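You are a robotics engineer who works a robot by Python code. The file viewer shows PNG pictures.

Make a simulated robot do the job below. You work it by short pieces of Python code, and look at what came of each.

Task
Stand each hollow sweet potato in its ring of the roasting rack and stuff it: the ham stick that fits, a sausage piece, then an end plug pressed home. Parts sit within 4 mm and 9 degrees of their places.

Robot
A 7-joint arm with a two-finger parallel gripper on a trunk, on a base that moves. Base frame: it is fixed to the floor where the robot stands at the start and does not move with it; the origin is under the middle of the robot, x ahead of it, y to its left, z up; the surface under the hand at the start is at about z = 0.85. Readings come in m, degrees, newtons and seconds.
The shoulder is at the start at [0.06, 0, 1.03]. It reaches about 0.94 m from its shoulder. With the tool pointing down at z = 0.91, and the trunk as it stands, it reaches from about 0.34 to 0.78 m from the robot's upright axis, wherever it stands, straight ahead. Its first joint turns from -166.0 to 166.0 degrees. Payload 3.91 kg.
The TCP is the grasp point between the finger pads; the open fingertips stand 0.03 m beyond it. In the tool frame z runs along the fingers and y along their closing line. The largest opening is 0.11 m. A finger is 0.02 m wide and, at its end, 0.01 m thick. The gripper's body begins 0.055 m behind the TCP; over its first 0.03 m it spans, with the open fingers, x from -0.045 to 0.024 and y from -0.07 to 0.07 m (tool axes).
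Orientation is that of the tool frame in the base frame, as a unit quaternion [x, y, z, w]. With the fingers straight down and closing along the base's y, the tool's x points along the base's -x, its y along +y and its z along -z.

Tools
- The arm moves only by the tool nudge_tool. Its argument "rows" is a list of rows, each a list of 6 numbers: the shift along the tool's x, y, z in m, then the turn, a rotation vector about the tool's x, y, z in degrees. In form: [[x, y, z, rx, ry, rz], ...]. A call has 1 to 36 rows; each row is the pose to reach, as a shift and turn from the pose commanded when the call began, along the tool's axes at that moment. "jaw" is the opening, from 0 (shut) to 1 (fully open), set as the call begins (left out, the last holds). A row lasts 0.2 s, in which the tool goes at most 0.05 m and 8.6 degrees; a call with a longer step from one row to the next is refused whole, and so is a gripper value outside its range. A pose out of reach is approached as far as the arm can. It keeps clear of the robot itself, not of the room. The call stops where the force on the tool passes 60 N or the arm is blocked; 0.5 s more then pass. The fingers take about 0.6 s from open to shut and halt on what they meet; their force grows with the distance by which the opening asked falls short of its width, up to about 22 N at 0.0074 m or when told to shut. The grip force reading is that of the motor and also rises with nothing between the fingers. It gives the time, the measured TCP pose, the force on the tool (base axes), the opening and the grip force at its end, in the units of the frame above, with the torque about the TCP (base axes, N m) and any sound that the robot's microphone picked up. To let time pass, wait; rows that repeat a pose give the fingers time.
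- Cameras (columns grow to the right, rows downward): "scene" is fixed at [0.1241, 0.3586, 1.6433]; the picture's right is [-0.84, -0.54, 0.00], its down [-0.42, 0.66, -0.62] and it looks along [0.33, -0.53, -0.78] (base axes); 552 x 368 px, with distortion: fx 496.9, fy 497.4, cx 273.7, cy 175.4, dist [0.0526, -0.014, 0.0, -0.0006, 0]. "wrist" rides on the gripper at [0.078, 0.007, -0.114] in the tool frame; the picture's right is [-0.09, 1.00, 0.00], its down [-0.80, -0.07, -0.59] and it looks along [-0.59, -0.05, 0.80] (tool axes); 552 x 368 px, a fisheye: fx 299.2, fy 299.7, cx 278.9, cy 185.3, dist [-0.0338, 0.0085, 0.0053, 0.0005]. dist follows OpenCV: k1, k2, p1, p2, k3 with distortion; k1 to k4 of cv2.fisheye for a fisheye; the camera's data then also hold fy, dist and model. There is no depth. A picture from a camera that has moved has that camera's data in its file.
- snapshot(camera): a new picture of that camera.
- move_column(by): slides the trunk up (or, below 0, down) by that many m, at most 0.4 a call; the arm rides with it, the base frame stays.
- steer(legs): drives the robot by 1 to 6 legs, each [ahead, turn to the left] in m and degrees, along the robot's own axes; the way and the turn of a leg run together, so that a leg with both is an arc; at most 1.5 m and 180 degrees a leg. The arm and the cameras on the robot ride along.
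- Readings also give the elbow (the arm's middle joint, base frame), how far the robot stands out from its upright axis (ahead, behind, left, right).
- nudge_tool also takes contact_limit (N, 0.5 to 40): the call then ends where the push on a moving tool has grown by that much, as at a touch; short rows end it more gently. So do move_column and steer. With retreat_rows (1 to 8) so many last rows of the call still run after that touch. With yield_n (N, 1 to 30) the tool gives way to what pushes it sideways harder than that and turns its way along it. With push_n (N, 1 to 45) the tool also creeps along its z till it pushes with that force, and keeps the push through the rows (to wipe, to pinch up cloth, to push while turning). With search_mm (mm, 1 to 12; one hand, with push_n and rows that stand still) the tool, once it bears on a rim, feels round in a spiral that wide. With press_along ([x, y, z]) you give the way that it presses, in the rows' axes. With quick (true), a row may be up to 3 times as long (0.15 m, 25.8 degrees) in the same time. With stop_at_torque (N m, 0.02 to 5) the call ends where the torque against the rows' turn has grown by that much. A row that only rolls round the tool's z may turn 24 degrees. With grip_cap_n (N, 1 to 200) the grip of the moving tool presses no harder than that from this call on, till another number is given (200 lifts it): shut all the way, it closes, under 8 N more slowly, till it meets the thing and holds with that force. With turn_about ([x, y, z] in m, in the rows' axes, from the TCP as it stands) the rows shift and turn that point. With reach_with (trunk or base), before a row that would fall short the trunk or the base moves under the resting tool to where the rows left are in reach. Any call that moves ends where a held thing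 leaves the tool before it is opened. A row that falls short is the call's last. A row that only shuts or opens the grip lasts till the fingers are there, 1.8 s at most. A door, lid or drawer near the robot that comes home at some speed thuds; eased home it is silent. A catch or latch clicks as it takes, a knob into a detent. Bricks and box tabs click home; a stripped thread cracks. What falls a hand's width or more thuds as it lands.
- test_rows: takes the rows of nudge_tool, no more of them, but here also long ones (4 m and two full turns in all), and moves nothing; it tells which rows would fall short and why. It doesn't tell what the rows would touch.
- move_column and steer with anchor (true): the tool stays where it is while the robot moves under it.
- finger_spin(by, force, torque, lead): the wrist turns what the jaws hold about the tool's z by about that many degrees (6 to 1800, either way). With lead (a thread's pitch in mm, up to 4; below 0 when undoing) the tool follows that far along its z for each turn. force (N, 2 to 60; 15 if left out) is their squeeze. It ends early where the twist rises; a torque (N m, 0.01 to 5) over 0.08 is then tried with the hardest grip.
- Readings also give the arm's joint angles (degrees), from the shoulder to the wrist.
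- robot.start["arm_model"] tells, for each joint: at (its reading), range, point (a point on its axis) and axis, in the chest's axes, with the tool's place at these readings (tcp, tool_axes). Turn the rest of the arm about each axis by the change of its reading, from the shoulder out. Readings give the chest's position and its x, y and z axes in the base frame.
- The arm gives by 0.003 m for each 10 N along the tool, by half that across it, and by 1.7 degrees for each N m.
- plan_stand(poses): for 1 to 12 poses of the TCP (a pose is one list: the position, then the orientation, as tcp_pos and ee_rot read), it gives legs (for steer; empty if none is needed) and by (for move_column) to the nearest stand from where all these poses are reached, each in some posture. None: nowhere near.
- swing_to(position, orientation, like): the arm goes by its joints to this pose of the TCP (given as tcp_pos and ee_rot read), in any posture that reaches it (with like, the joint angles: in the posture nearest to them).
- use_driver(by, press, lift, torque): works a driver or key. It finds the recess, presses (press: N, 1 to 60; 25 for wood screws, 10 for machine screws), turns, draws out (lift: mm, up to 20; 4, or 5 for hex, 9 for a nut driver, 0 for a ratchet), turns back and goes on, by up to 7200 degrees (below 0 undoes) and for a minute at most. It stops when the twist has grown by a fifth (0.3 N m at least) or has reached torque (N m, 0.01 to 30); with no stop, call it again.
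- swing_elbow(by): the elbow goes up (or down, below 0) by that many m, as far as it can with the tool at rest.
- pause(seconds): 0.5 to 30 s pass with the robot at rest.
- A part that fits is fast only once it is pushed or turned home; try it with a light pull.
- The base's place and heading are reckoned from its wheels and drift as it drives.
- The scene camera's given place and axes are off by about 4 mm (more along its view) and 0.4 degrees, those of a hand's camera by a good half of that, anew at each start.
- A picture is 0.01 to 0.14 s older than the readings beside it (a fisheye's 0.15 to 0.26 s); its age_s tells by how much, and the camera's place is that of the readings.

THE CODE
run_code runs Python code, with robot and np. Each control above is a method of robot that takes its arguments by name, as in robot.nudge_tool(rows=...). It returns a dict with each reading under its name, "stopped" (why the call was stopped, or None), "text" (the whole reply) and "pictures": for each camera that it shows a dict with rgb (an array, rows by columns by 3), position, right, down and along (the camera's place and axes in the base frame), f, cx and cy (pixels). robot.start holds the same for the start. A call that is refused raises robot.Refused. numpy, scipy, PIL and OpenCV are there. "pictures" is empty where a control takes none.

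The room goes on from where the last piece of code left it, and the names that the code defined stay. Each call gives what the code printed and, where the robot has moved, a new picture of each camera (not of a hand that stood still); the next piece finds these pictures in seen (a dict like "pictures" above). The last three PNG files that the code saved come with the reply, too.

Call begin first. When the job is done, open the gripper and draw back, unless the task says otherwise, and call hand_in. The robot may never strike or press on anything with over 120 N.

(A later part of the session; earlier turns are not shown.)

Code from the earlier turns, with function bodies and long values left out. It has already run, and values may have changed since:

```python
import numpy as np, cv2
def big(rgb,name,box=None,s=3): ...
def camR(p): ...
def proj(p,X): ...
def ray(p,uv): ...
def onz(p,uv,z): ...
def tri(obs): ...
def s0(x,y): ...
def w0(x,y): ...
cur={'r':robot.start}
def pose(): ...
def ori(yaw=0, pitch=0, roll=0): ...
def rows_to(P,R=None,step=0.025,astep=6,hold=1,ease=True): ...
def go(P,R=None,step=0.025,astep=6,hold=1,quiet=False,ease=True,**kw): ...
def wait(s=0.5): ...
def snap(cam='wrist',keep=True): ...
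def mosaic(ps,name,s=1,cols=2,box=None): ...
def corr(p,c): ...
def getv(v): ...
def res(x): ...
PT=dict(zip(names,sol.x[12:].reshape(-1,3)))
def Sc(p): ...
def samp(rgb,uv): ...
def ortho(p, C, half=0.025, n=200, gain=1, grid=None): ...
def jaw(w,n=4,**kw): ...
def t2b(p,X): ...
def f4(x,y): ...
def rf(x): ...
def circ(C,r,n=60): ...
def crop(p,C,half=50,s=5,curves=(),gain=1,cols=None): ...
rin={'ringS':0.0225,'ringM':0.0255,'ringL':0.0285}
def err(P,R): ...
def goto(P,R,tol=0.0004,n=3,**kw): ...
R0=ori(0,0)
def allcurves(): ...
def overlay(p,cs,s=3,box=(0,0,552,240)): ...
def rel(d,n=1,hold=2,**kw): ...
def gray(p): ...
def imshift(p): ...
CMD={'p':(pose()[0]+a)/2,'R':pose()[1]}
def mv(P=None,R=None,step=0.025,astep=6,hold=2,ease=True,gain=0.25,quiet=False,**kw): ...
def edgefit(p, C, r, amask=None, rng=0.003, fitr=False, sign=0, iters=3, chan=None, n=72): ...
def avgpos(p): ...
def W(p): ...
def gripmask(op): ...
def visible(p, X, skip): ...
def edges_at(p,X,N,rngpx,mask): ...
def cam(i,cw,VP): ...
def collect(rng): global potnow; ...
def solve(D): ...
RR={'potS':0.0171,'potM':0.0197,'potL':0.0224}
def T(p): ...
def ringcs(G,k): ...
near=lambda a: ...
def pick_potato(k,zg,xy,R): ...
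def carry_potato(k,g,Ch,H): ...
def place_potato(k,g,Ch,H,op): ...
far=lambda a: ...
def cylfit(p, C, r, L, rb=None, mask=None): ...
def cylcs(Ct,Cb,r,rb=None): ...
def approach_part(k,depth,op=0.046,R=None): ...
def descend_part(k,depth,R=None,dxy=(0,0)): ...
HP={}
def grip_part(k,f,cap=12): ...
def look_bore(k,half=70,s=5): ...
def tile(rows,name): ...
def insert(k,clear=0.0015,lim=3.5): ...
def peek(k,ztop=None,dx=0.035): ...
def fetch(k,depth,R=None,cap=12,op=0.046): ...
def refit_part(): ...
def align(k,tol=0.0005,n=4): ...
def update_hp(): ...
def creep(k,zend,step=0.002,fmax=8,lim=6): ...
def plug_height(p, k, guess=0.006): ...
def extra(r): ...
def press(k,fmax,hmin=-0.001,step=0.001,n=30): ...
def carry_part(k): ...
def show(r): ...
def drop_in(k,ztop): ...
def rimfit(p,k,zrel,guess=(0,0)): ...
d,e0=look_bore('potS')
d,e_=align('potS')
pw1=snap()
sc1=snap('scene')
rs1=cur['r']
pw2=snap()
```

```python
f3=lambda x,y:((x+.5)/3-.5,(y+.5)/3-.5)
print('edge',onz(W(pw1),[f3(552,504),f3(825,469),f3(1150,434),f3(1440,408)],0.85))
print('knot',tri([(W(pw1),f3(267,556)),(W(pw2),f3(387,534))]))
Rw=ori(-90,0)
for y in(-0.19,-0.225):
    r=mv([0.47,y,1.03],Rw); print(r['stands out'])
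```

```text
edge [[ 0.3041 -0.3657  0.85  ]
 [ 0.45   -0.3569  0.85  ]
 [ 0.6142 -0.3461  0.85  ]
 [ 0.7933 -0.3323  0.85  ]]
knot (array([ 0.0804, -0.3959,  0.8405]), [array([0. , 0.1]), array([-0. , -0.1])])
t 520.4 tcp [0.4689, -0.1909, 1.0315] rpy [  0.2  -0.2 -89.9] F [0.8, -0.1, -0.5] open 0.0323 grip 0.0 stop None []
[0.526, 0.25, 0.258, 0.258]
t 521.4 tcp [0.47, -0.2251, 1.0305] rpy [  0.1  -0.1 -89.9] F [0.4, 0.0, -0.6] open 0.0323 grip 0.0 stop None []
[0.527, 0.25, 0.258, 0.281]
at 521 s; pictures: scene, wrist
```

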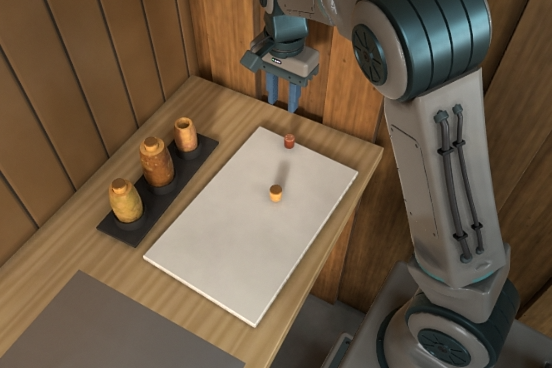

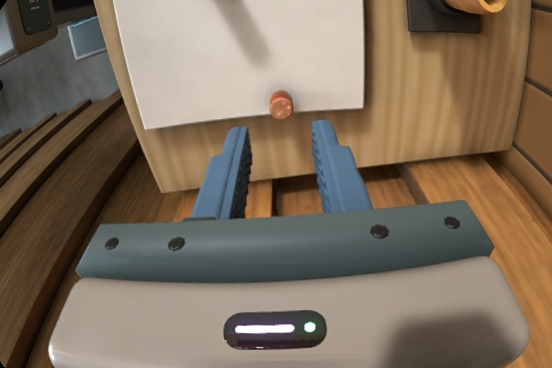

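```python
ims=fetch('sausA',0.012,R=Rw)
if ims:
    mv([CMD['p'][0],CMD['p'][1],1.0],quiet=True); mv([0.49,-0.15,1.03],quiet=True); mv([0.52,-0.135,1.045],R0,astep=7)
    d1,d2,b,c=carry_part('potS'); d,e_=align('potS'); tile([ims+[e_]],'a.png')
```

```text
t 523.9 tcp [0.4689, -0.2523, 0.9349] rpy [  0.1  -0.1 -89.9] F [0.1, -0.2, 0.2] open 0.0465 grip 0.1 stop None []
hover (array([ 0.4687, -0.2529,  0.8877]), array([ 0.4694, -0.2538,  0.8615]), 0.16, 0.14)
t 526.2 tcp [0.4701, -0.2531, 0.9046] rpy [  0.1  -0.1 -89.9] F [0.3, 0.1, 0.6] open 0.0465 grip 0.1 stop None []
down (array([-0.0011, -0.0014, -0.0174]), array([ 0.0002, -0.0009, -0.0436]), 0.15, 0.17)
t 529.7 tcp [0.4696, -0.2533, 0.9055] rpy [  0.1  -0.1 -89.9] F [-0.3, -0.8, 0.6] open 0.0205 grip 10.6 stop None []
lifted (array([-0.0001, -0.0002, -0.0174]), array([ 0.0007,  0.0002, -0.0436]), 0.12, 0.11)
t 539.1 tcp [0.5213, -0.1353, 1.0451] rpy [0.1 0.1 0.1] F [-1.1, -0.6, -0.6] open 0.0205 grip 11.1 stop None []
t 543.9 tcp [0.6448, -0.1344, 0.9953] rpy [0.1 0.1 0. ] F [0.0, 0.4, -0.8] open 0.0205 grip 10.0 stop None []
   bore edge [-0.0004  0.0015] 0.14 from pose [-0.0011  0.0009]
rim [-0.0004  0.0007 -0.0618] 0.09 part [-0.0001 -0.0002] [-0.0002 -0.    ] offset mm [-0.7   0.72] gap mm 18.2
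t 545.6 tcp [0.6433, -0.1355, 0.9803] rpy [0.1 0.1 0. ] F [-0.2, 0.4, -0.6] open 0.0205 grip 10.8 stop None []
   bore edge [0.0006 0.0012] 0.15 from pose [0.0003 0.0019]
rim [ 0.0007  0.0006 -0.0472] 0.11 part [-0.0002 -0.0001] [-0.0002 -0.0001] offset mm [0.37 0.56] gap mm 3.6
in hand [-0.0002 -0.0001] (array([-0.0002, -0.0001, -0.0174]), array([-0.0002, -0.0001, -0.0436]), 0.1, 0.07)
   bore edge [0.0006 0.0012] 0.16 from pose [0.0003 0.0019]
rim [ 0.0006  0.0005 -0.0472] 0.09 part [-0.0002 -0.0001] [-0.0002 -0.0001] offset mm [0.84 0.62] gap mm 3.6
   bore edge [-0.0004  0.0007] 0.08 from pose [-0.0016 -0.0012]
rim [-0.0004 -0.0001 -0.0467] 0.08 part [-0.0002 -0.0001] [-0.0002 -0.0001] offset mm [-0.23 -0.  ] gap mm 3.1
at 548 s; pictures: scene, wrist, a.png
```

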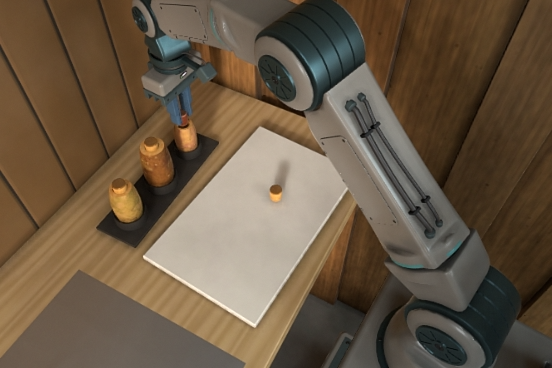

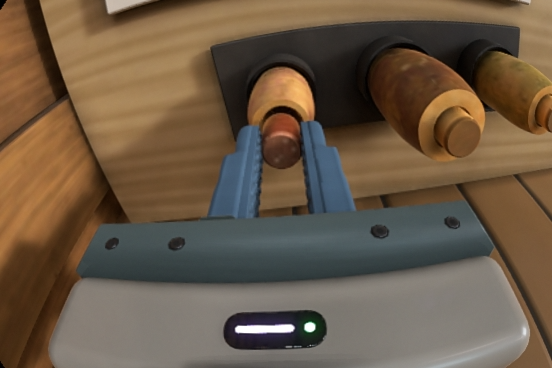

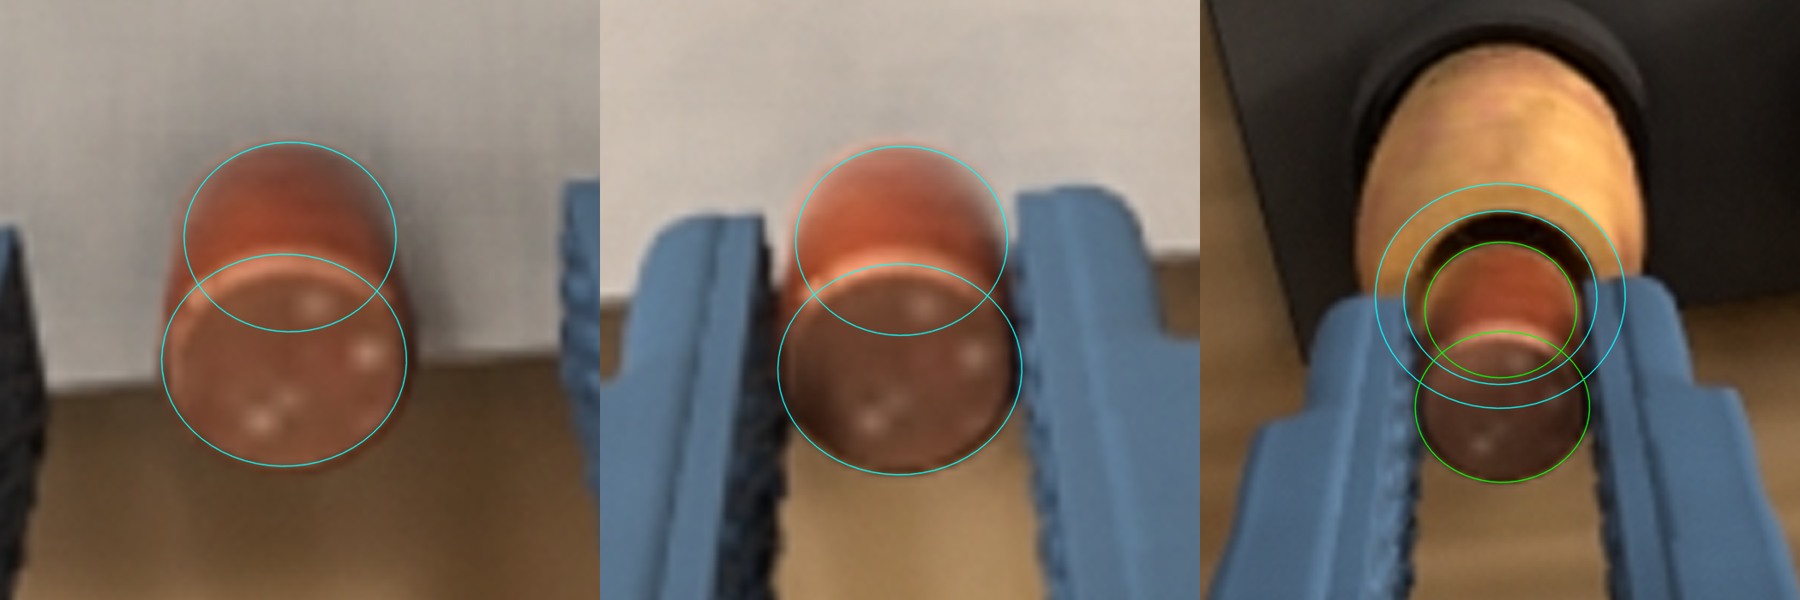

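```python
k='potS'
ok=insert(k)
if ok:
    jaw(0.046,n=6); mv(CMD['p']+[0,0,0.015],step=0.008); wait(); p1=snap()
    Cf,_,e=edgefit(W(p1),PT[k],RR[k],rng=0.0015); print(Cf,e)
    cs=[circ(Cf,RR[k])]+[circ(Cf-[0,0,h],0.0102) for h in(0.0145,0.021)]
    a=crop(W(p1),Cf,48,6,cs,gain=2.2,cols=[(0,255,255),(0,255,0),(255,255,0)])
    p,b=peek(k,PT[k][2]-0.0145); tile([[a,b]],'a.png')
```

```text
t 549.8 tcp [0.6437, -0.1328, 0.9649] rpy [0.1 0.1 0. ] F [-0.1, 0.0, -0.4] open 0.0205 grip 10.4 stop None []
t 550.4 tcp [0.6439, -0.1328, 0.9648] rpy [0.1 0.1 0. ] F [0.0, 0.6, -0.1] open 0.0205 grip 10.5 stop None []
foot below rim mm 12.262499999999953
t 552.0 tcp [0.644, -0.1327, 0.9647] rpy [0.1 0.1 0. ] F [0.1, -0.5, 0.9] open 0.0464 grip 0.1 stop None []
t 553.1 tcp [0.6441, -0.1329, 0.9807] rpy [0.1 0.1 0. ] F [0.7, -0.5, 0.1] open 0.0464 grip 0.1 stop None []
[ 0.6443 -0.134   0.9335] 0.1820120797410598
potS rim [ 0.6432 -0.1341  0.9335] 0.14
at 556 s; pictures: scene, wrist, a.png
```

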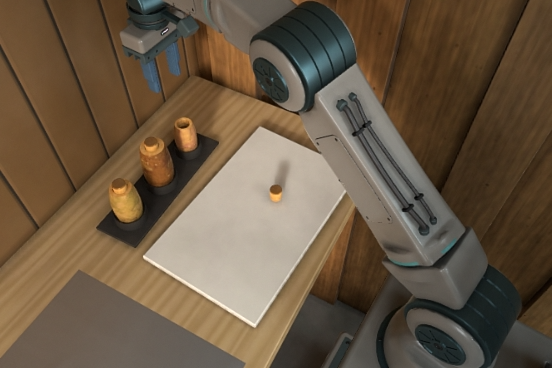

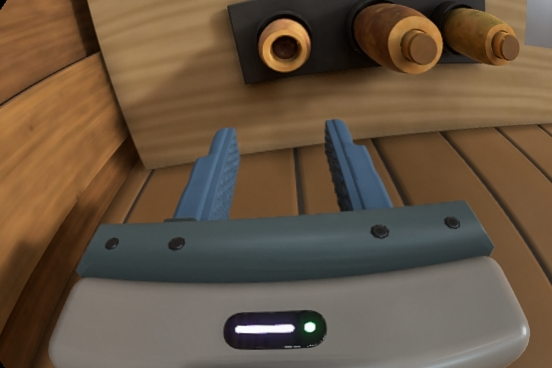

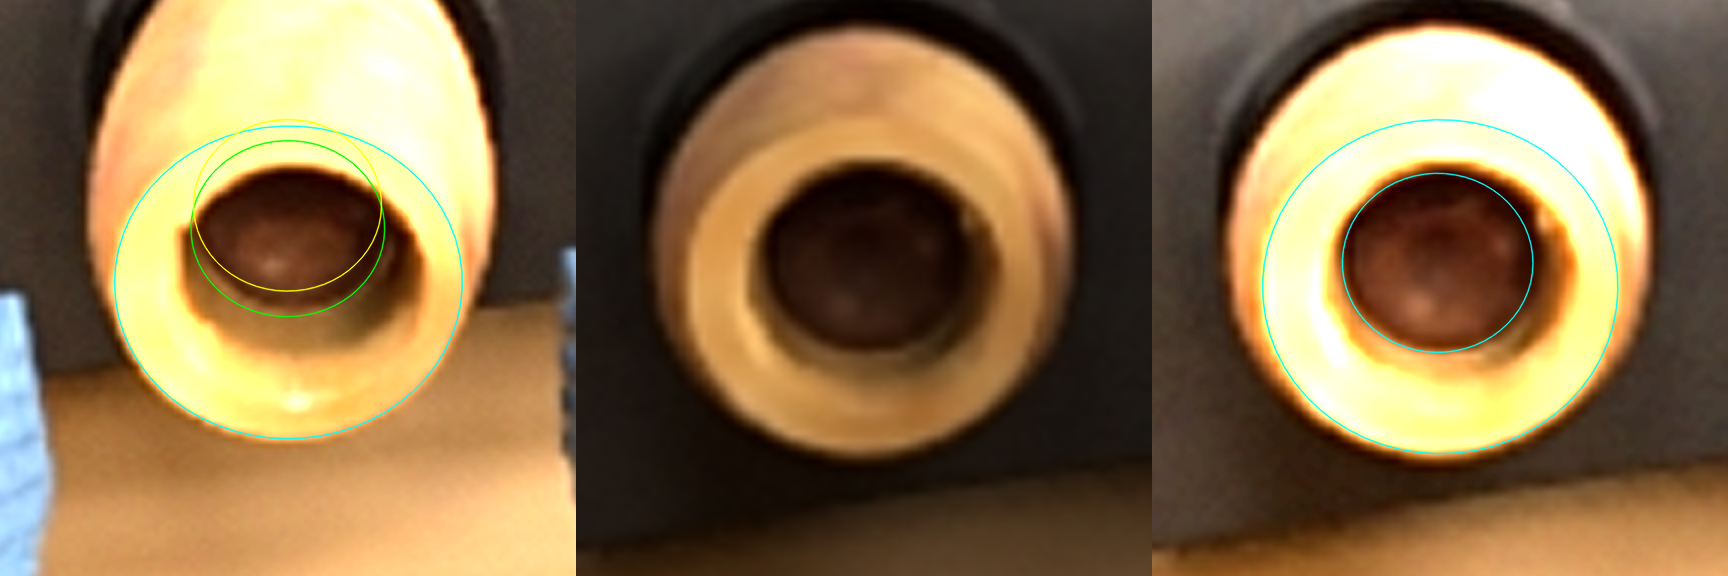

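```python
ims=fetch('plugA',0.010,cap=16)
if ims:
    d1,d2,b,c=carry_part('potS'); d,e_=align('potS',tol=0.0004,n=5); tile([ims+[e_]],'a.png')
```

```text
t 561.6 tcp [0.4214, -0.1228, 0.933] rpy [0.1 0.1 0. ] F [-0.3, 0.7, -0.5] open 0.0464 grip 0.1 stop None []
hover (array([ 0.4202, -0.1247,  0.8875]), array([ 0.4212, -0.1246,  0.8615]), 0.08, 0.08)
t 563.8 tcp [0.4213, -0.1253, 0.9079] rpy [0.1 0.1 0. ] F [0.7, 0.3, 0.5] open 0.0464 grip 0.1 stop None []
down (array([-0.0009,  0.0005, -0.0201]), array([ 0.0001,  0.0006, -0.0462]), 0.08, 0.11)
t 566.9 tcp [0.4214, -0.1248, 0.9075] rpy [-0.3 -0.1  0.1] F [0.4, -0.3, 0.6] open 0.0224 grip 13.1 stop None []
lifted (array([-0.0009, -0.0003, -0.0201]), array([ 0.0001,  0.    , -0.0462]), 0.1, 0.25)
t 576.2 tcp [0.6451, -0.1333, 0.9963] rpy [0.1 0.2 0.1] F [0.4, -0.4, -0.3] open 0.0224 grip 12.9 stop None []
   bore edge [-0.0007  0.0003] 0.08 from pose [-0.0015 -0.0007]
rim [-0.0007 -0.0004 -0.0634] 0.08 part [-0.0007 -0.0004] [-0.0003 -0.0003] offset mm [-0.36 -0.24] gap mm 17.2
t 577.8 tcp [0.6442, -0.1329, 0.9838] rpy [0.1 0.2 0.1] F [0.3, 0.9, -0.5] open 0.0224 grip 12.8 stop None []
   bore edge [-0.0002 -0.0003] 0.1 from pose [-0.0007 -0.0007]
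rim [-0.0002 -0.001  -0.0504] 0.09 part [-0.0007 -0.0004] [-0.0003 -0.0003] offset mm [ 0.16 -0.89] gap mm 4.2
in hand [-0.0005 -0.0003] (array([-0.0007, -0.0004, -0.0201]), array([-0.0003, -0.0003, -0.0462]), 0.1, 0.07)
   bore edge [-0.0002 -0.0003] 0.09 from pose [-0.0007 -0.0007]
rim [-0.0002 -0.001  -0.0504] 0.08 part [-0.0007 -0.0004] [-0.0003 -0.0003] offset mm [ 0.26 -0.67] gap mm 4.3
   bore edge [-0.0003  0.0011] 0.15 from pose [-0.0008 -0.0001]
rim [-0.0002  0.0005 -0.0506] 0.11 part [-0.0007 -0.0004] [-0.0003 -0.0002] offset mm [0.32 0.79] gap mm 4.5
   bore edge [-0.0012  0.0005] 0.13 from pose [-0.0013 -0.0001]
rim [-0.0011 -0.0001 -0.0504] 0.07 part [-0.0007 -0.0004] [-0.0003 -0.0002] offset mm [-0.6  0.2] gap mm 4.3
   bore edge [-0.0006 -0.0003] 0.15 from pose [-0.0005 -0.0017]
rim [-0.0005 -0.001  -0.0508] 0.08 part [-0.0007 -0.0004] [-0.0003 -0.0003] offset mm [-0.03 -0.63] gap mm 4.6
   bore edge [-0.0007 -0.0003] 0.15 from pose [-0.0005 -0.0017]
rim [-0.0005 -0.001  -0.0508] 0.07 part [-0.0007 -0.0004] [-0.0003 -0.0003] offset mm [ 0.02 -0.69] gap mm 4.6
at 585 s; pictures: scene, wrist, a.png
```

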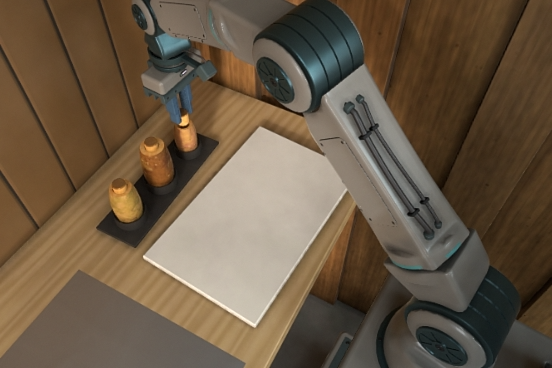

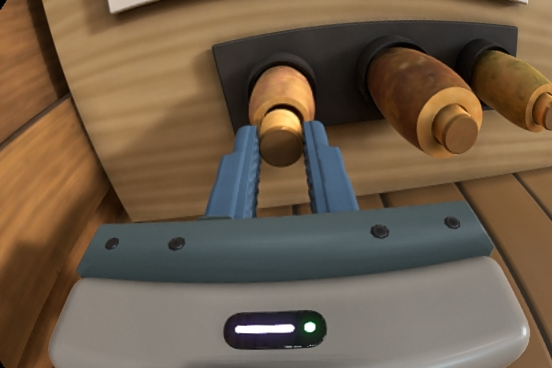

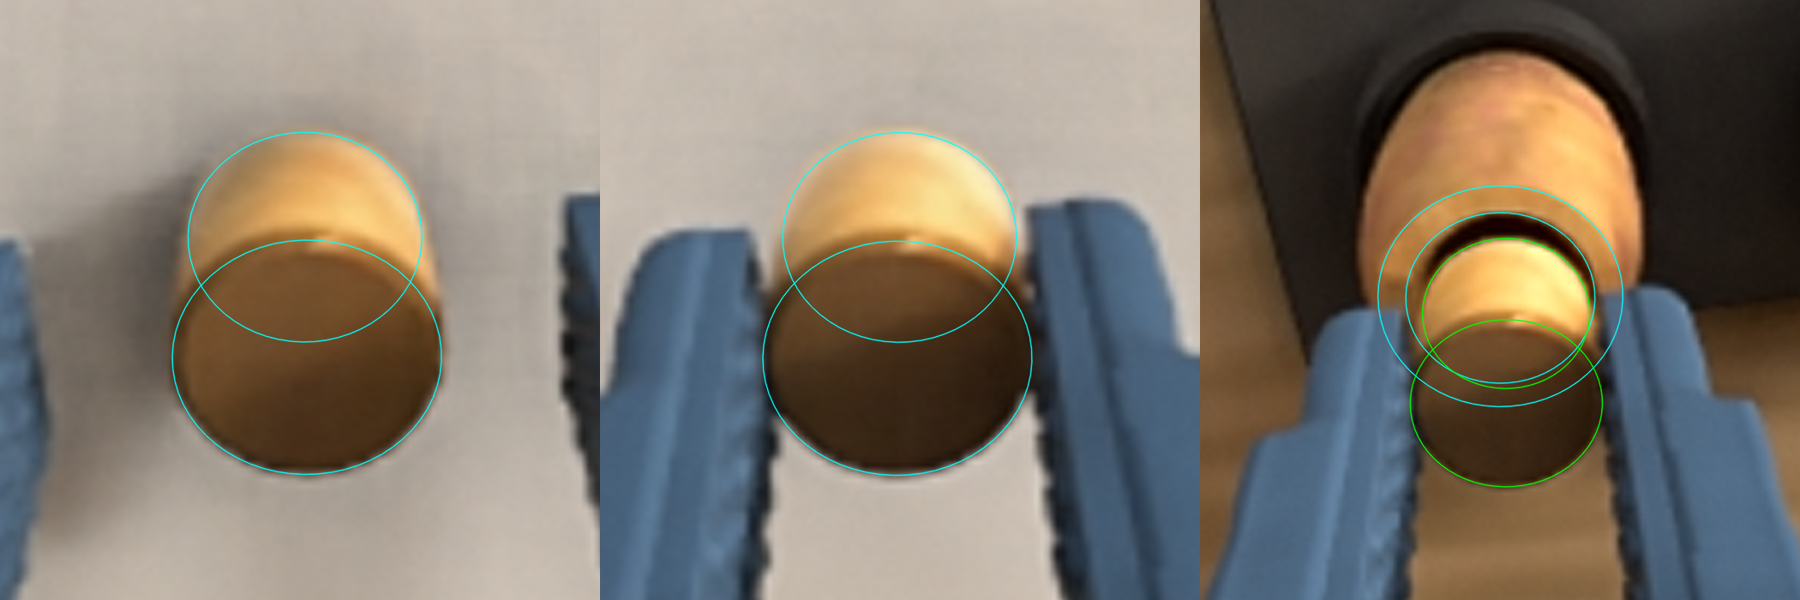

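```python
k='potS'
d,im=look_bore(k); d=d+[0,0.00035]
if np.linalg.norm(d)>0.0006: mv(CMD['p']+[d[0]*0.5,d[1]*0.5,-0.001],hold=3); d,im=look_bore(k)
ok=creep(k,PT[k][2]-0.012-HP['zb'])
if ok:
    jaw(0.046,n=6)
    mv([CMD['p'][0],CMD['p'][1],PT[k][2]+0.055],step=0.008); wait(); p=snap(); h,Cf,b=plug_height(p,k)
    tile([[b]],'a.png')
```

```text
bore edge [-0.0006  0.001 ] 0.22 from pose [-0.001   0.0004]
rim [-0.0005  0.0004 -0.0501] 0.1 part [-0.0007 -0.0004] [-0.0003 -0.0002] offset mm [0.01 0.68] gap mm 3.9
t 586.7 tcp [0.6438, -0.1326, 0.9823] rpy [0.1 0.1 0.1] F [-0.1, 0.4, -0.5] open 0.0224 grip 13.1 stop None []
   bore edge [-0.      0.0002] 0.13 from pose [-0.0002 -0.001 ]
rim [-0.0001 -0.0005 -0.049 ] 0.14 part [-0.0007 -0.0004] [-0.0003 -0.0003] offset mm [ 0.45 -0.17] gap mm 2.8
cmd 0.9807 z [0.6451, -0.1326, 0.9807] depth -1.0 F [0.1, 0.6, 0.1] M [0.02, 0.01, -0.01] []
cmd 0.9787 z [0.642, -0.1333, 0.9779] depth 1.8 F [-0.5, -0.4, -0.6] M [-0.03, 0.01, 0.03] []
cmd 0.9767 z [0.6438, -0.1344, 0.9773] depth 2.4 F [-0.3, -0.2, -0.2] M [0.01, -0.06, 0.0] []
cmd 0.9747 z [0.6449, -0.1334, 0.9745] depth 5.2 F [-0.8, -0.5, -0.4] M [-0.02, -0.04, 0.01] []
cmd 0.9727 z [0.6437, -0.1334, 0.9727] depth 7.0 F [0.5, -0.2, -0.6] M [0.01, -0.01, 0.01] []
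cmd 0.9707 z [0.644, -0.1326, 0.9711] depth 8.6 F [0.8, 0.4, -0.4] M [0.04, -0.01, -0.02] []
cmd 0.9687 z [0.645, -0.1334, 0.9694] depth 10.3 F [-0.1, -0.6, -0.2] M [0.01, -0.04, 0.01] []
cmd 0.9677 z [0.644, -0.1339, 0.9672] depth 12.5 F [-0.3, -0.2, -1.2] M [0.03, 0.03, 0.01] []
t 598.4 tcp [0.6441, -0.1339, 0.9671] rpy [ 0.1  0.1 -0.5] F [-0.4, -0.3, 0.0] open 0.0455 grip 0.1 stop None []
t 599.7 tcp [0.644, -0.1337, 0.9887] rpy [ 0.1  0.1 -0.5] F [0.1, 0.4, 0.1] open 0.0455 grip 0.1 stop None []
potS rim [ 0.6434 -0.1337  0.9335] 0.12 plug top over rim mm 11.8 contrast 5.2
at 600 s; pictures: scene, wrist, a.png
```

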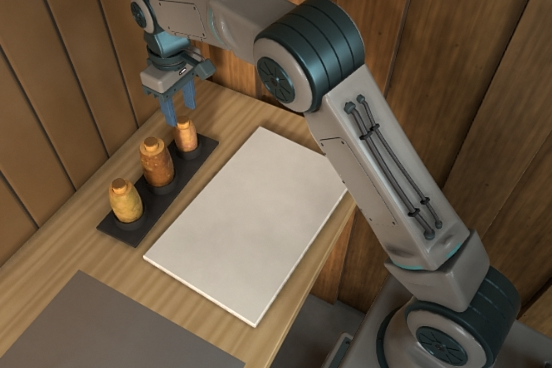

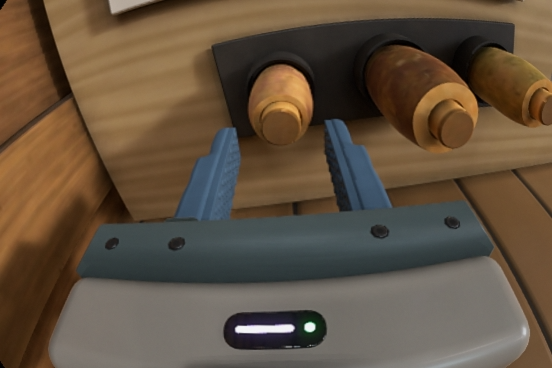

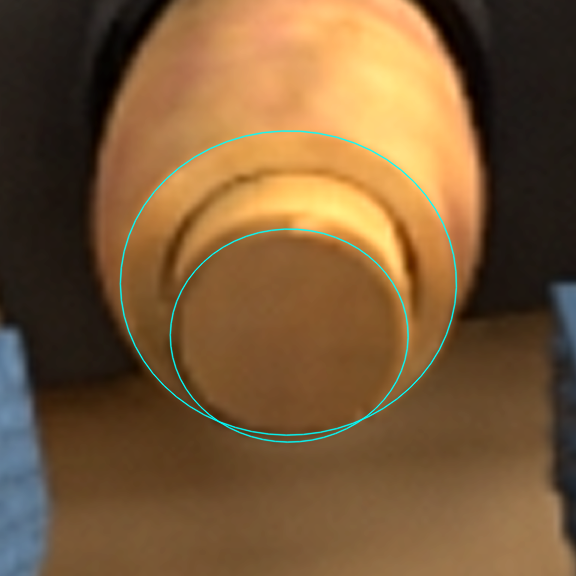

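```python
k='potS'
jaw(0.0,n=9,grip_cap_n=12)
r=mv([0.6438,-0.1332,PT[k][2]+0.030+0.015],R0,step=0.004,ease=False,contact_limit=3)
press(k,12)
mv([CMD['p'][0],CMD['p'][1],PT[k][2]+0.055],R0,step=0.005,gain=0); jaw(0.046,n=5,grip_cap_n=12); wait(); p=snap()
h,Cf,a=plug_height(p,k); tile([[a]],'a.png')
```

```text
t 603.8 tcp [0.6437, -0.134, 0.9883] rpy [ 0.1  0.2 -0.5] F [0.7, -0.3, -0.8] open 0.0002 grip 9.6 stop None []
t 605.1 tcp [0.6438, -0.1324, 0.9787] rpy [-0.2 -0.1  0. ] F [-0.7, 0.2, -0.4] open 0.0002 grip 9.3 stop None []
cmd h 14.1 tip h 12.8 F [-0.7, 0.7, -1.3] M [0.01, 0.0, 0.03] ['mean force: [-0.17, 0.13, 0.29]']
cmd h 13.1 tip h 12.7 F [0.3, 0.9, 2.2] M [0.02, 0.0, -0.04] ['mean force: [0.18, 0.51, 1.8]', 'heard: snap']
cmd h 12.1 tip h 12.7 F [0.1, 0.5, 4.4] M [-0.01, -0.01, 0.0] ['mean force: [0.52, 0.0, 4.38]']
cmd h 11.1 tip h 12.7 F [-0.5, 0.5, 3.9] M [0.01, 0.04, -0.05] ['mean force: [0.17, 0.04, 4.48]']
cmd h 10.1 tip h 12.7 F [-0.3, -0.1, 6.2] M [0.04, 0.04, 0.01] ['mean force: [0.25, -0.1, 6.46]']
cmd h 9.1 tip h 12.7 F [0.4, -0.4, 8.3] M [0.04, 0.03, 0.02] ['mean force: [-0.22, 0.19, 8.43]']
cmd h 8.0 tip h 12.7 F [0.3, 0.5, 10.1] M [0.11, 0.03, -0.02] ['mean force: [0.07, -0.1, 10.45]']
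cmd h 7.0 tip h 12.7 F [1.4, -0.3, 12.0] M [0.02, 0.02, 0.01] ['mean force: [0.82, -0.69, 12.02]']
cmd h 6.0 tip h 12.7 F [-0.6, -0.6, 15.3] M [0.03, 0.1, -0.03] ['mean force: [0.48, -0.33, 15.52]']
t 616.6 tcp [0.6444, -0.1314, 0.9879] rpy [-0.2  0.   0. ] F [0.7, -0.7, 0.5] open 0.0002 grip 9.2 stop None []
t 618.2 tcp [0.644, -0.1325, 0.9881] rpy [-0.1  0.   0. ] F [-0.1, 0.0, -0.1] open 0.046 grip 0.1 stop None []
potS rim [ 0.6433 -0.1336  0.9335] 0.19 plug top over rim mm 12.6 contrast 8.1
at 619 s; pictures: scene, wrist, a.png
```

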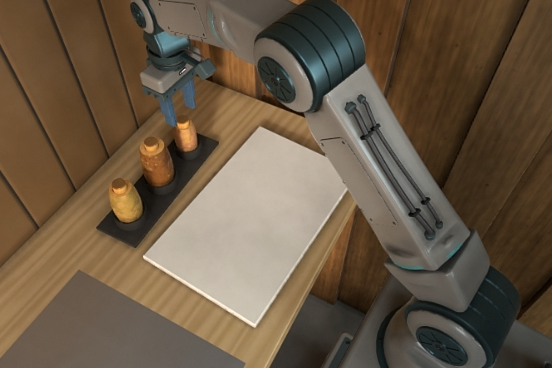

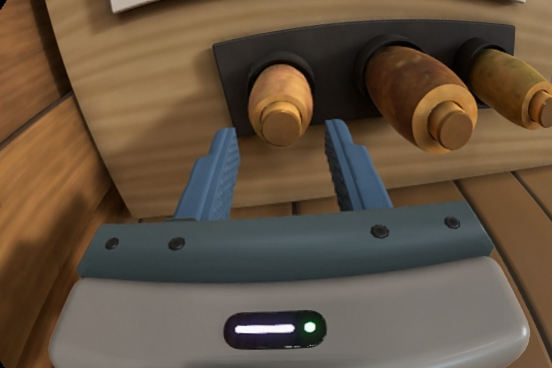

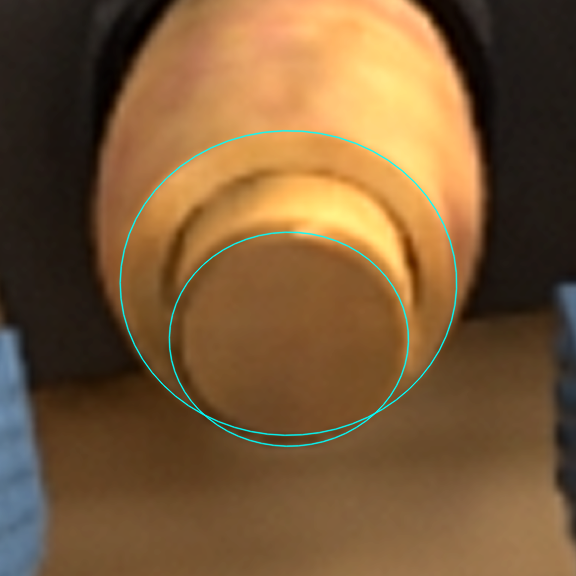

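```python
def flow(pa,pb,pts_):
    u0=np.array(pts_,np.float32).reshape(-1,1,2)
    u1,st,_=cv2.calcOpticalFlowPyrLK(gray(pa),gray(pb),u0,None,winSize=(19,19),maxLevel=1,criteria=(3,50,0.001))
    return (u1-u0).reshape(-1,2)
def pull(k):
    C=PT[k]
    mv([CMD['p'][0],CMD['p'][1],max(CMD['p'][2],1.025)],quiet=True,jaw=0.042/0.11)
    mv([C[0],C[1]+0.0003,1.025],R0,quiet=True); mv([C[0],C[1]+0.0003,C[2]+0.05],R0,quiet=True)
    r=mv([C[0],C[1]+0.0003,C[2]+0.034],R0,step=0.004,ease=False,contact_limit=3,gain=0)
    if r['stopped']: return
    for i in range(3):
        wait(); p=snap(); zrel=C[2]-0.5*(CMD['p'][2]+p['tcp'][2])
        Cr,_,e=edgefit(T(p),[0,0,zrel],RR[k],amask=lambda a:abs(a)<70,rng=0.002); print('rim',Cr,round(e,2))
        if abs(Cr[1]+0.0003)<0.0005: break
        mv(CMD['p']+[0,0.7*(Cr[1]+0.0003),0],hold=3,quiet=True)
    jaw(0.0,n=8,grip_cap_n=8); r0=wait(1.5); pa=snap()
    r=mv(CMD['p']+[0,0,0.002],step=0.001,ease=False,contact_limit=3.5,gain=0); r1=wait(1.5); pb=snap()
    print('F before',r0['ft_force'],extra(r0),'after',r1['ft_force'],extra(r1))
    Cr=Cr; uv=proj(T(pa),[Cr+[-RR[k],0,0],Cr+[-0.0129,0,0]]); uv2=proj(W(pa),[PT['r1'],PT['r2']])
    print('potato moves in picture',flow(pa,pb,uv).round(2).tolist(),'rack',flow(pa,pb,uv2[(uv2[:,0]>10)&(uv2[:,0]<540)&(uv2[:,1]>5)]).round(2).tolist())
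    mv(CMD['p']-[0,0,0.0025],step=0.001,ease=False,contact_limit=3.5,gain=0)
    jaw(0.046,n=6,grip_cap_n=12)
    mv([CMD['p'][0],CMD['p'][1],C[2]+0.055],R0,step=0.006); wait(); p=snap()
    h,Cf,a=plug_height(p,k)
    return [crop(T(pa),Cr,72,4),crop(T(pb),Cr,72,4),a]
ims=pull('potS'); tile([ims],'a.png')
```

```text
t 622.9 tcp [0.6451, -0.1352, 0.9692] rpy [-0.1  0.   0. ] F [-0.2, 0.1, 0.7] open 0.0424 grip 0.0 stop None []
rim [-0.0002  0.0002 -0.0349] 0.08
rim [-0.0013 -0.0003 -0.0343] 0.11
t 628.0 tcp [0.6452, -0.1335, 0.9676] rpy [-0.  -0.1  0.1] F [0.2, 0.3, 0.2] open 0.0228 grip 6.4 stop None []
t 630.5 tcp [0.6434, -0.1329, 0.9694] rpy [-0.  -0.1  0.1] F [0.8, 0.3, -0.8] open 0.0228 grip 6.0 stop None []
F before [0.8, 0.4, -0.1] ['mean force: [-0.17, 0.08, 0.23]'] after [-0.4, 0.8, -1.3] ['mean force: [0.03, -0.03, -1.31]']
potato moves in picture [[1.2699999809265137, -0.38999998569488525], [0.9800000190734863, -0.05000000074505806]] rack [[-0.2199999988079071, -0.4699999988079071], [-1.100000023841858, -0.5400000214576721]]
t 633.2 tcp [0.6437, -0.1328, 0.9669] rpy [-0.1 -0.2  0.1] F [0.6, -0.4, 1.5] open 0.0228 grip 6.4 stop None []
t 634.8 tcp [0.6443, -0.1324, 0.9664] rpy [-0.1 -0.2  0.1] F [0.2, 0.0, -0.2] open 0.0457 grip 0.0 stop None []
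t 636.6 tcp [0.643, -0.1327, 0.9879] rpy [-0.1 -0.2  0.1] F [-0.7, 0.2, -1.0] open 0.0457 grip 0.0 stop None []
potS rim [ 0.6429 -0.133   0.9335] 0.12 plug top over rim mm 12.6 contrast 6.5
at 637 s; pictures: scene, wrist, a.png
```

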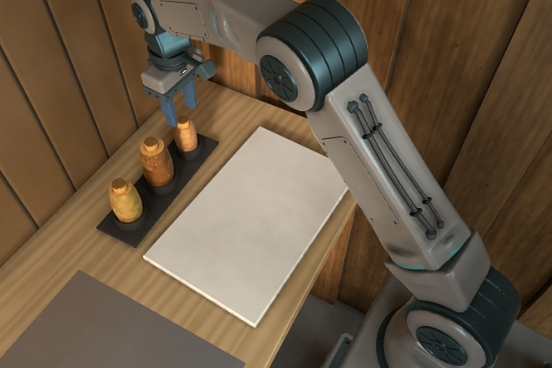

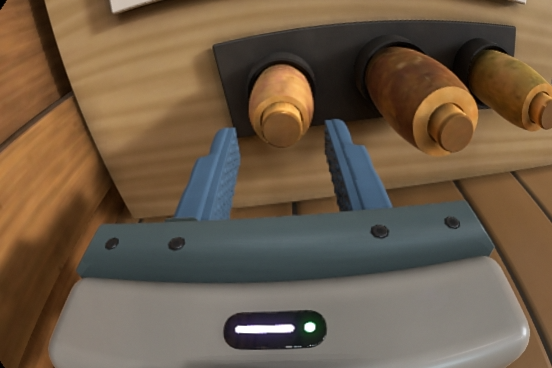

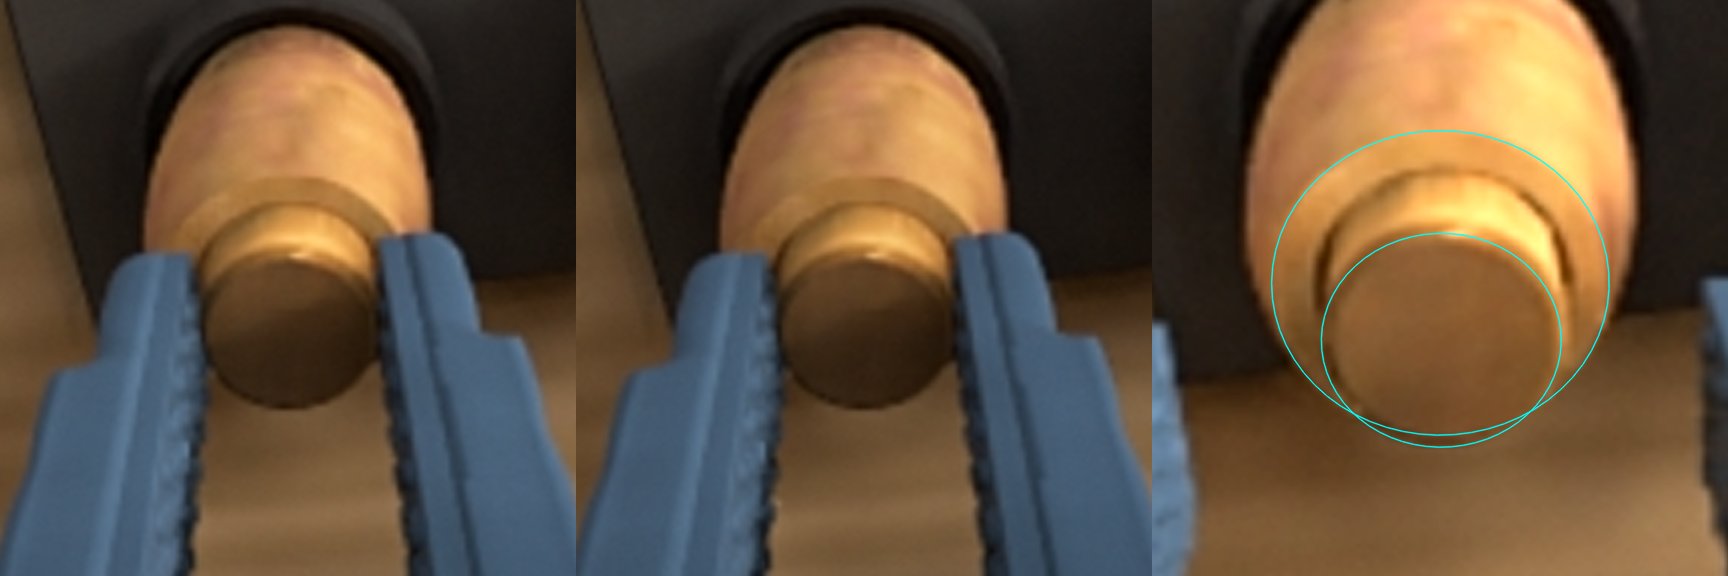

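```python
PT['potL'][:2]=[0.635,-0.038]; PT['potM'][:2]=[0.6275,0.057]
i1=pull('potL'); i2=pull('potM') if i1 else None
tile([x for x in(i1,i2) if x],'a.png')
```

```text
t 641.9 tcp [0.6359, -0.0398, 0.9953] rpy [ 0.3 -0.   0.1] F [-0.7, 0.0, 0.5] open 0.0416 grip 0.1 stop None []
rim [-0.0012  0.0002 -0.0336] 0.08
t 645.6 tcp [0.6339, -0.0384, 0.9966] rpy [-0.1 -0.2  0. ] F [-1.0, 0.3, 0.1] open 0.023 grip 6.5 stop None []
t 648.1 tcp [0.6341, -0.0383, 0.9967] rpy [-0.1 -0.2  0. ] F [0.2, 0.2, -3.8] open 0.023 grip 6.6 stop None []
F before [-0.3, -0.5, -0.1] ['mean force: [-0.23, -0.09, 0.16]'] after [0.9, -0.7, -2.1] ['mean force: [0.03, -0.02, -2.35]']
potato moves in picture [[0.49000000953674316, 0.10999999940395355], [0.3400000035762787, -0.05000000074505806]] rack [[-0.18000000715255737, -0.2199999988079071], [0.009999999776482582, -0.4000000059604645]]
t 650.8 tcp [0.6341, -0.0383, 0.9966] rpy [-0.1 -0.2  0. ] F [0.0, -0.3, 2.7] open 0.023 grip 7.1 stop None []
t 652.4 tcp [0.6365, -0.0384, 0.9959] rpy [-0.1 -0.2  0. ] F [-0.7, -0.3, 0.4] open 0.0461 grip 0.1 stop None []
t 654.1 tcp [0.636, -0.0374, 1.0164] rpy [-0.1 -0.2  0. ] F [0.2, 0.0, -0.8] open 0.0461 grip 0.1 stop None []
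potL rim [ 0.635  -0.0375  0.9621] 0.07 plug top over rim mm 12.6 contrast 31.7
t 659.9 tcp [0.6282, 0.0565, 0.9816] rpy [0.2 0.1 0.1] F [0.3, 0.0, 0.8] open 0.0419 grip 0.0 stop None []
rim [ 0.0002 -0.0003 -0.034 ] 0.19
t 663.8 tcp [0.6283, 0.0564, 0.9813] rpy [0.2 0.2 0.1] F [-0.5, 0.0, 0.0] open 0.0228 grip 6.3 stop None []
t 666.3 tcp [0.6272, 0.0553, 0.984] rpy [0.2 0.2 0.1] F [0.1, -0.4, -0.3] open 0.0228 grip 6.3 stop None []
F before [-0.3, -0.6, -0.2] ['mean force: [-0.09, -0.02, 0.06]'] after [0.8, 0.5, -1.2] ['mean force: [0.27, -0.02, -1.69]']
potato moves in picture [[-1.559999942779541, 0.8600000143051147], [-0.7400000095367432, 0.11999999731779099]] rack [[0.9900000095367432, -0.7900000214576721], [-0.8299999833106995, -0.20000000298023224]]
t 669.0 tcp [0.6262, 0.0564, 0.981] rpy [0.2 0.2 0.1] F [-0.6, 0.9, -0.1] open 0.0228 grip 6.6 stop None []
t 670.6 tcp [0.6262, 0.0566, 0.9809] rpy [0.2 0.2 0.1] F [-0.4, -0.2, 0.2] open 0.0457 grip 0.1 stop None []
t 672.3 tcp [0.6285, 0.0569, 1.0022] rpy [0.2 0.2 0.1] F [-0.1, 0.2, 0.4] open 0.0457 grip 0.3 stop None []
potM rim [0.6278 0.0578 0.9478] 0.12 plug top over rim mm 11.8 contrast 31.6
at 673 s; pictures: scene, wrist, a.png
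```

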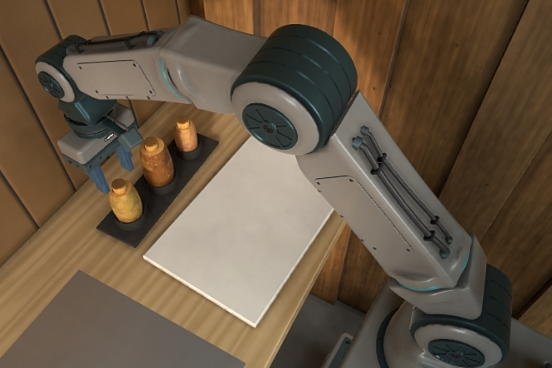

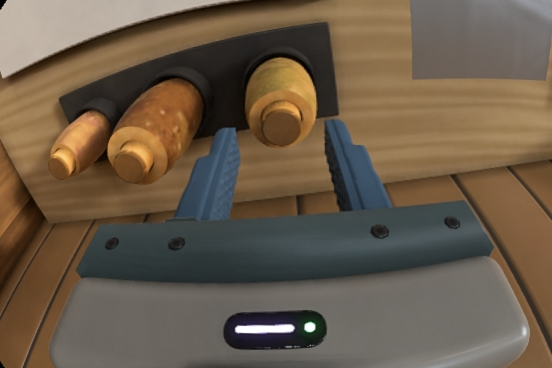

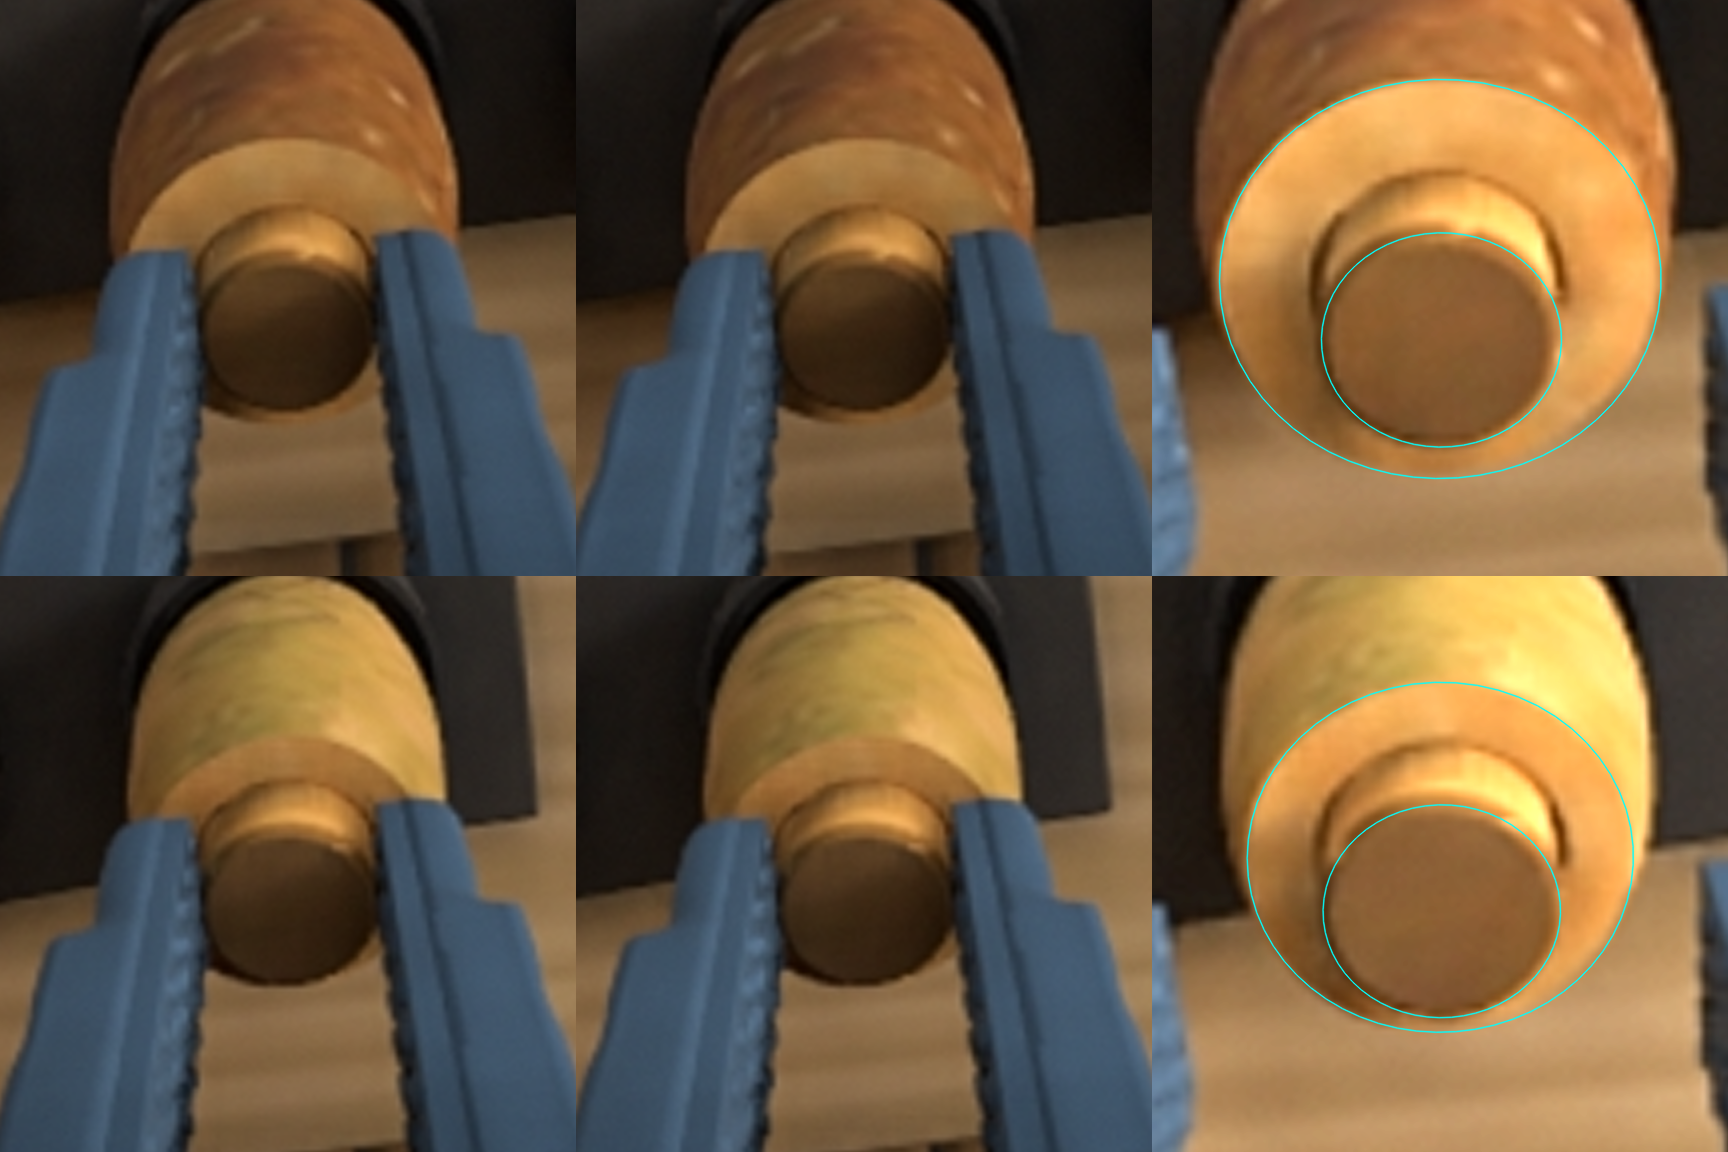

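```python
mv([CMD['p'][0],CMD['p'][1],1.07],R0); mv([0.60,-0.04,1.09],R0,jaw=1.0); wait(1); p=snap()
cs=[]
for k,g in(('potS','ringS'),('potL','ringL'),('potM','ringM')):
    Cf,_,e=edgefit(W(p),PT[k],RR[k],amask=lambda a:abs(a)<100,rng=0.0015); print(k,'top off ring centre mm',((Cf[:2]-PT[g][:2])*1e3).round(1),round(e,2))
    cs+=[circ([*PT[g][:2],PT[k][2]],RR[k]),circ(PT[g],rin[g]+0.006)]
tile([[overlay(W(p),cs,4,(80,20,480,220))]],'a.png')
mv([0.38,-0.15,1.14],R0); show(wait(2)); sc=snap('scene')
tile([[overlay(Sc(sc),[circ(PT[k],0.002) for k in('c1','c2','c3','c4','r1','r2','r4')],4,(80,100,380,340))]],'b.png')
```

```text
t 674.1 tcp [0.6283, 0.0552, 1.0702] rpy [0.2 0.2 0.1] F [-0.5, -0.3, -0.8] open 0.0457 grip 0.0 stop None []
t 676.0 tcp [0.5986, -0.0393, 1.0908] rpy [0.2 0.2 0.1] F [0.0, 0.3, 0.0] open 0.1101 grip 0.2 stop None []
potS top off ring centre mm [-0.9 -0.6] 0.27
potL top off ring centre mm [-1.1 -0.4] 0.13
potM top off ring centre mm [-0.2  0.1] 0.35
t 680.5 tcp [0.3781, -0.1491, 1.1385] rpy [0.2 0.1 0.1] F [-0.4, 0.2, 0.3] open 0.1101 grip 0.0 stop None []
t 682.5 tcp [0.3783, -0.1489, 1.1385] rpy [0.2 0.1 0.1] F [-0.5, -0.9, -0.3] open 0.1101 grip 0.1 stop None []
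at 683 s; pictures: scene, wrist, a.png, b.png
```

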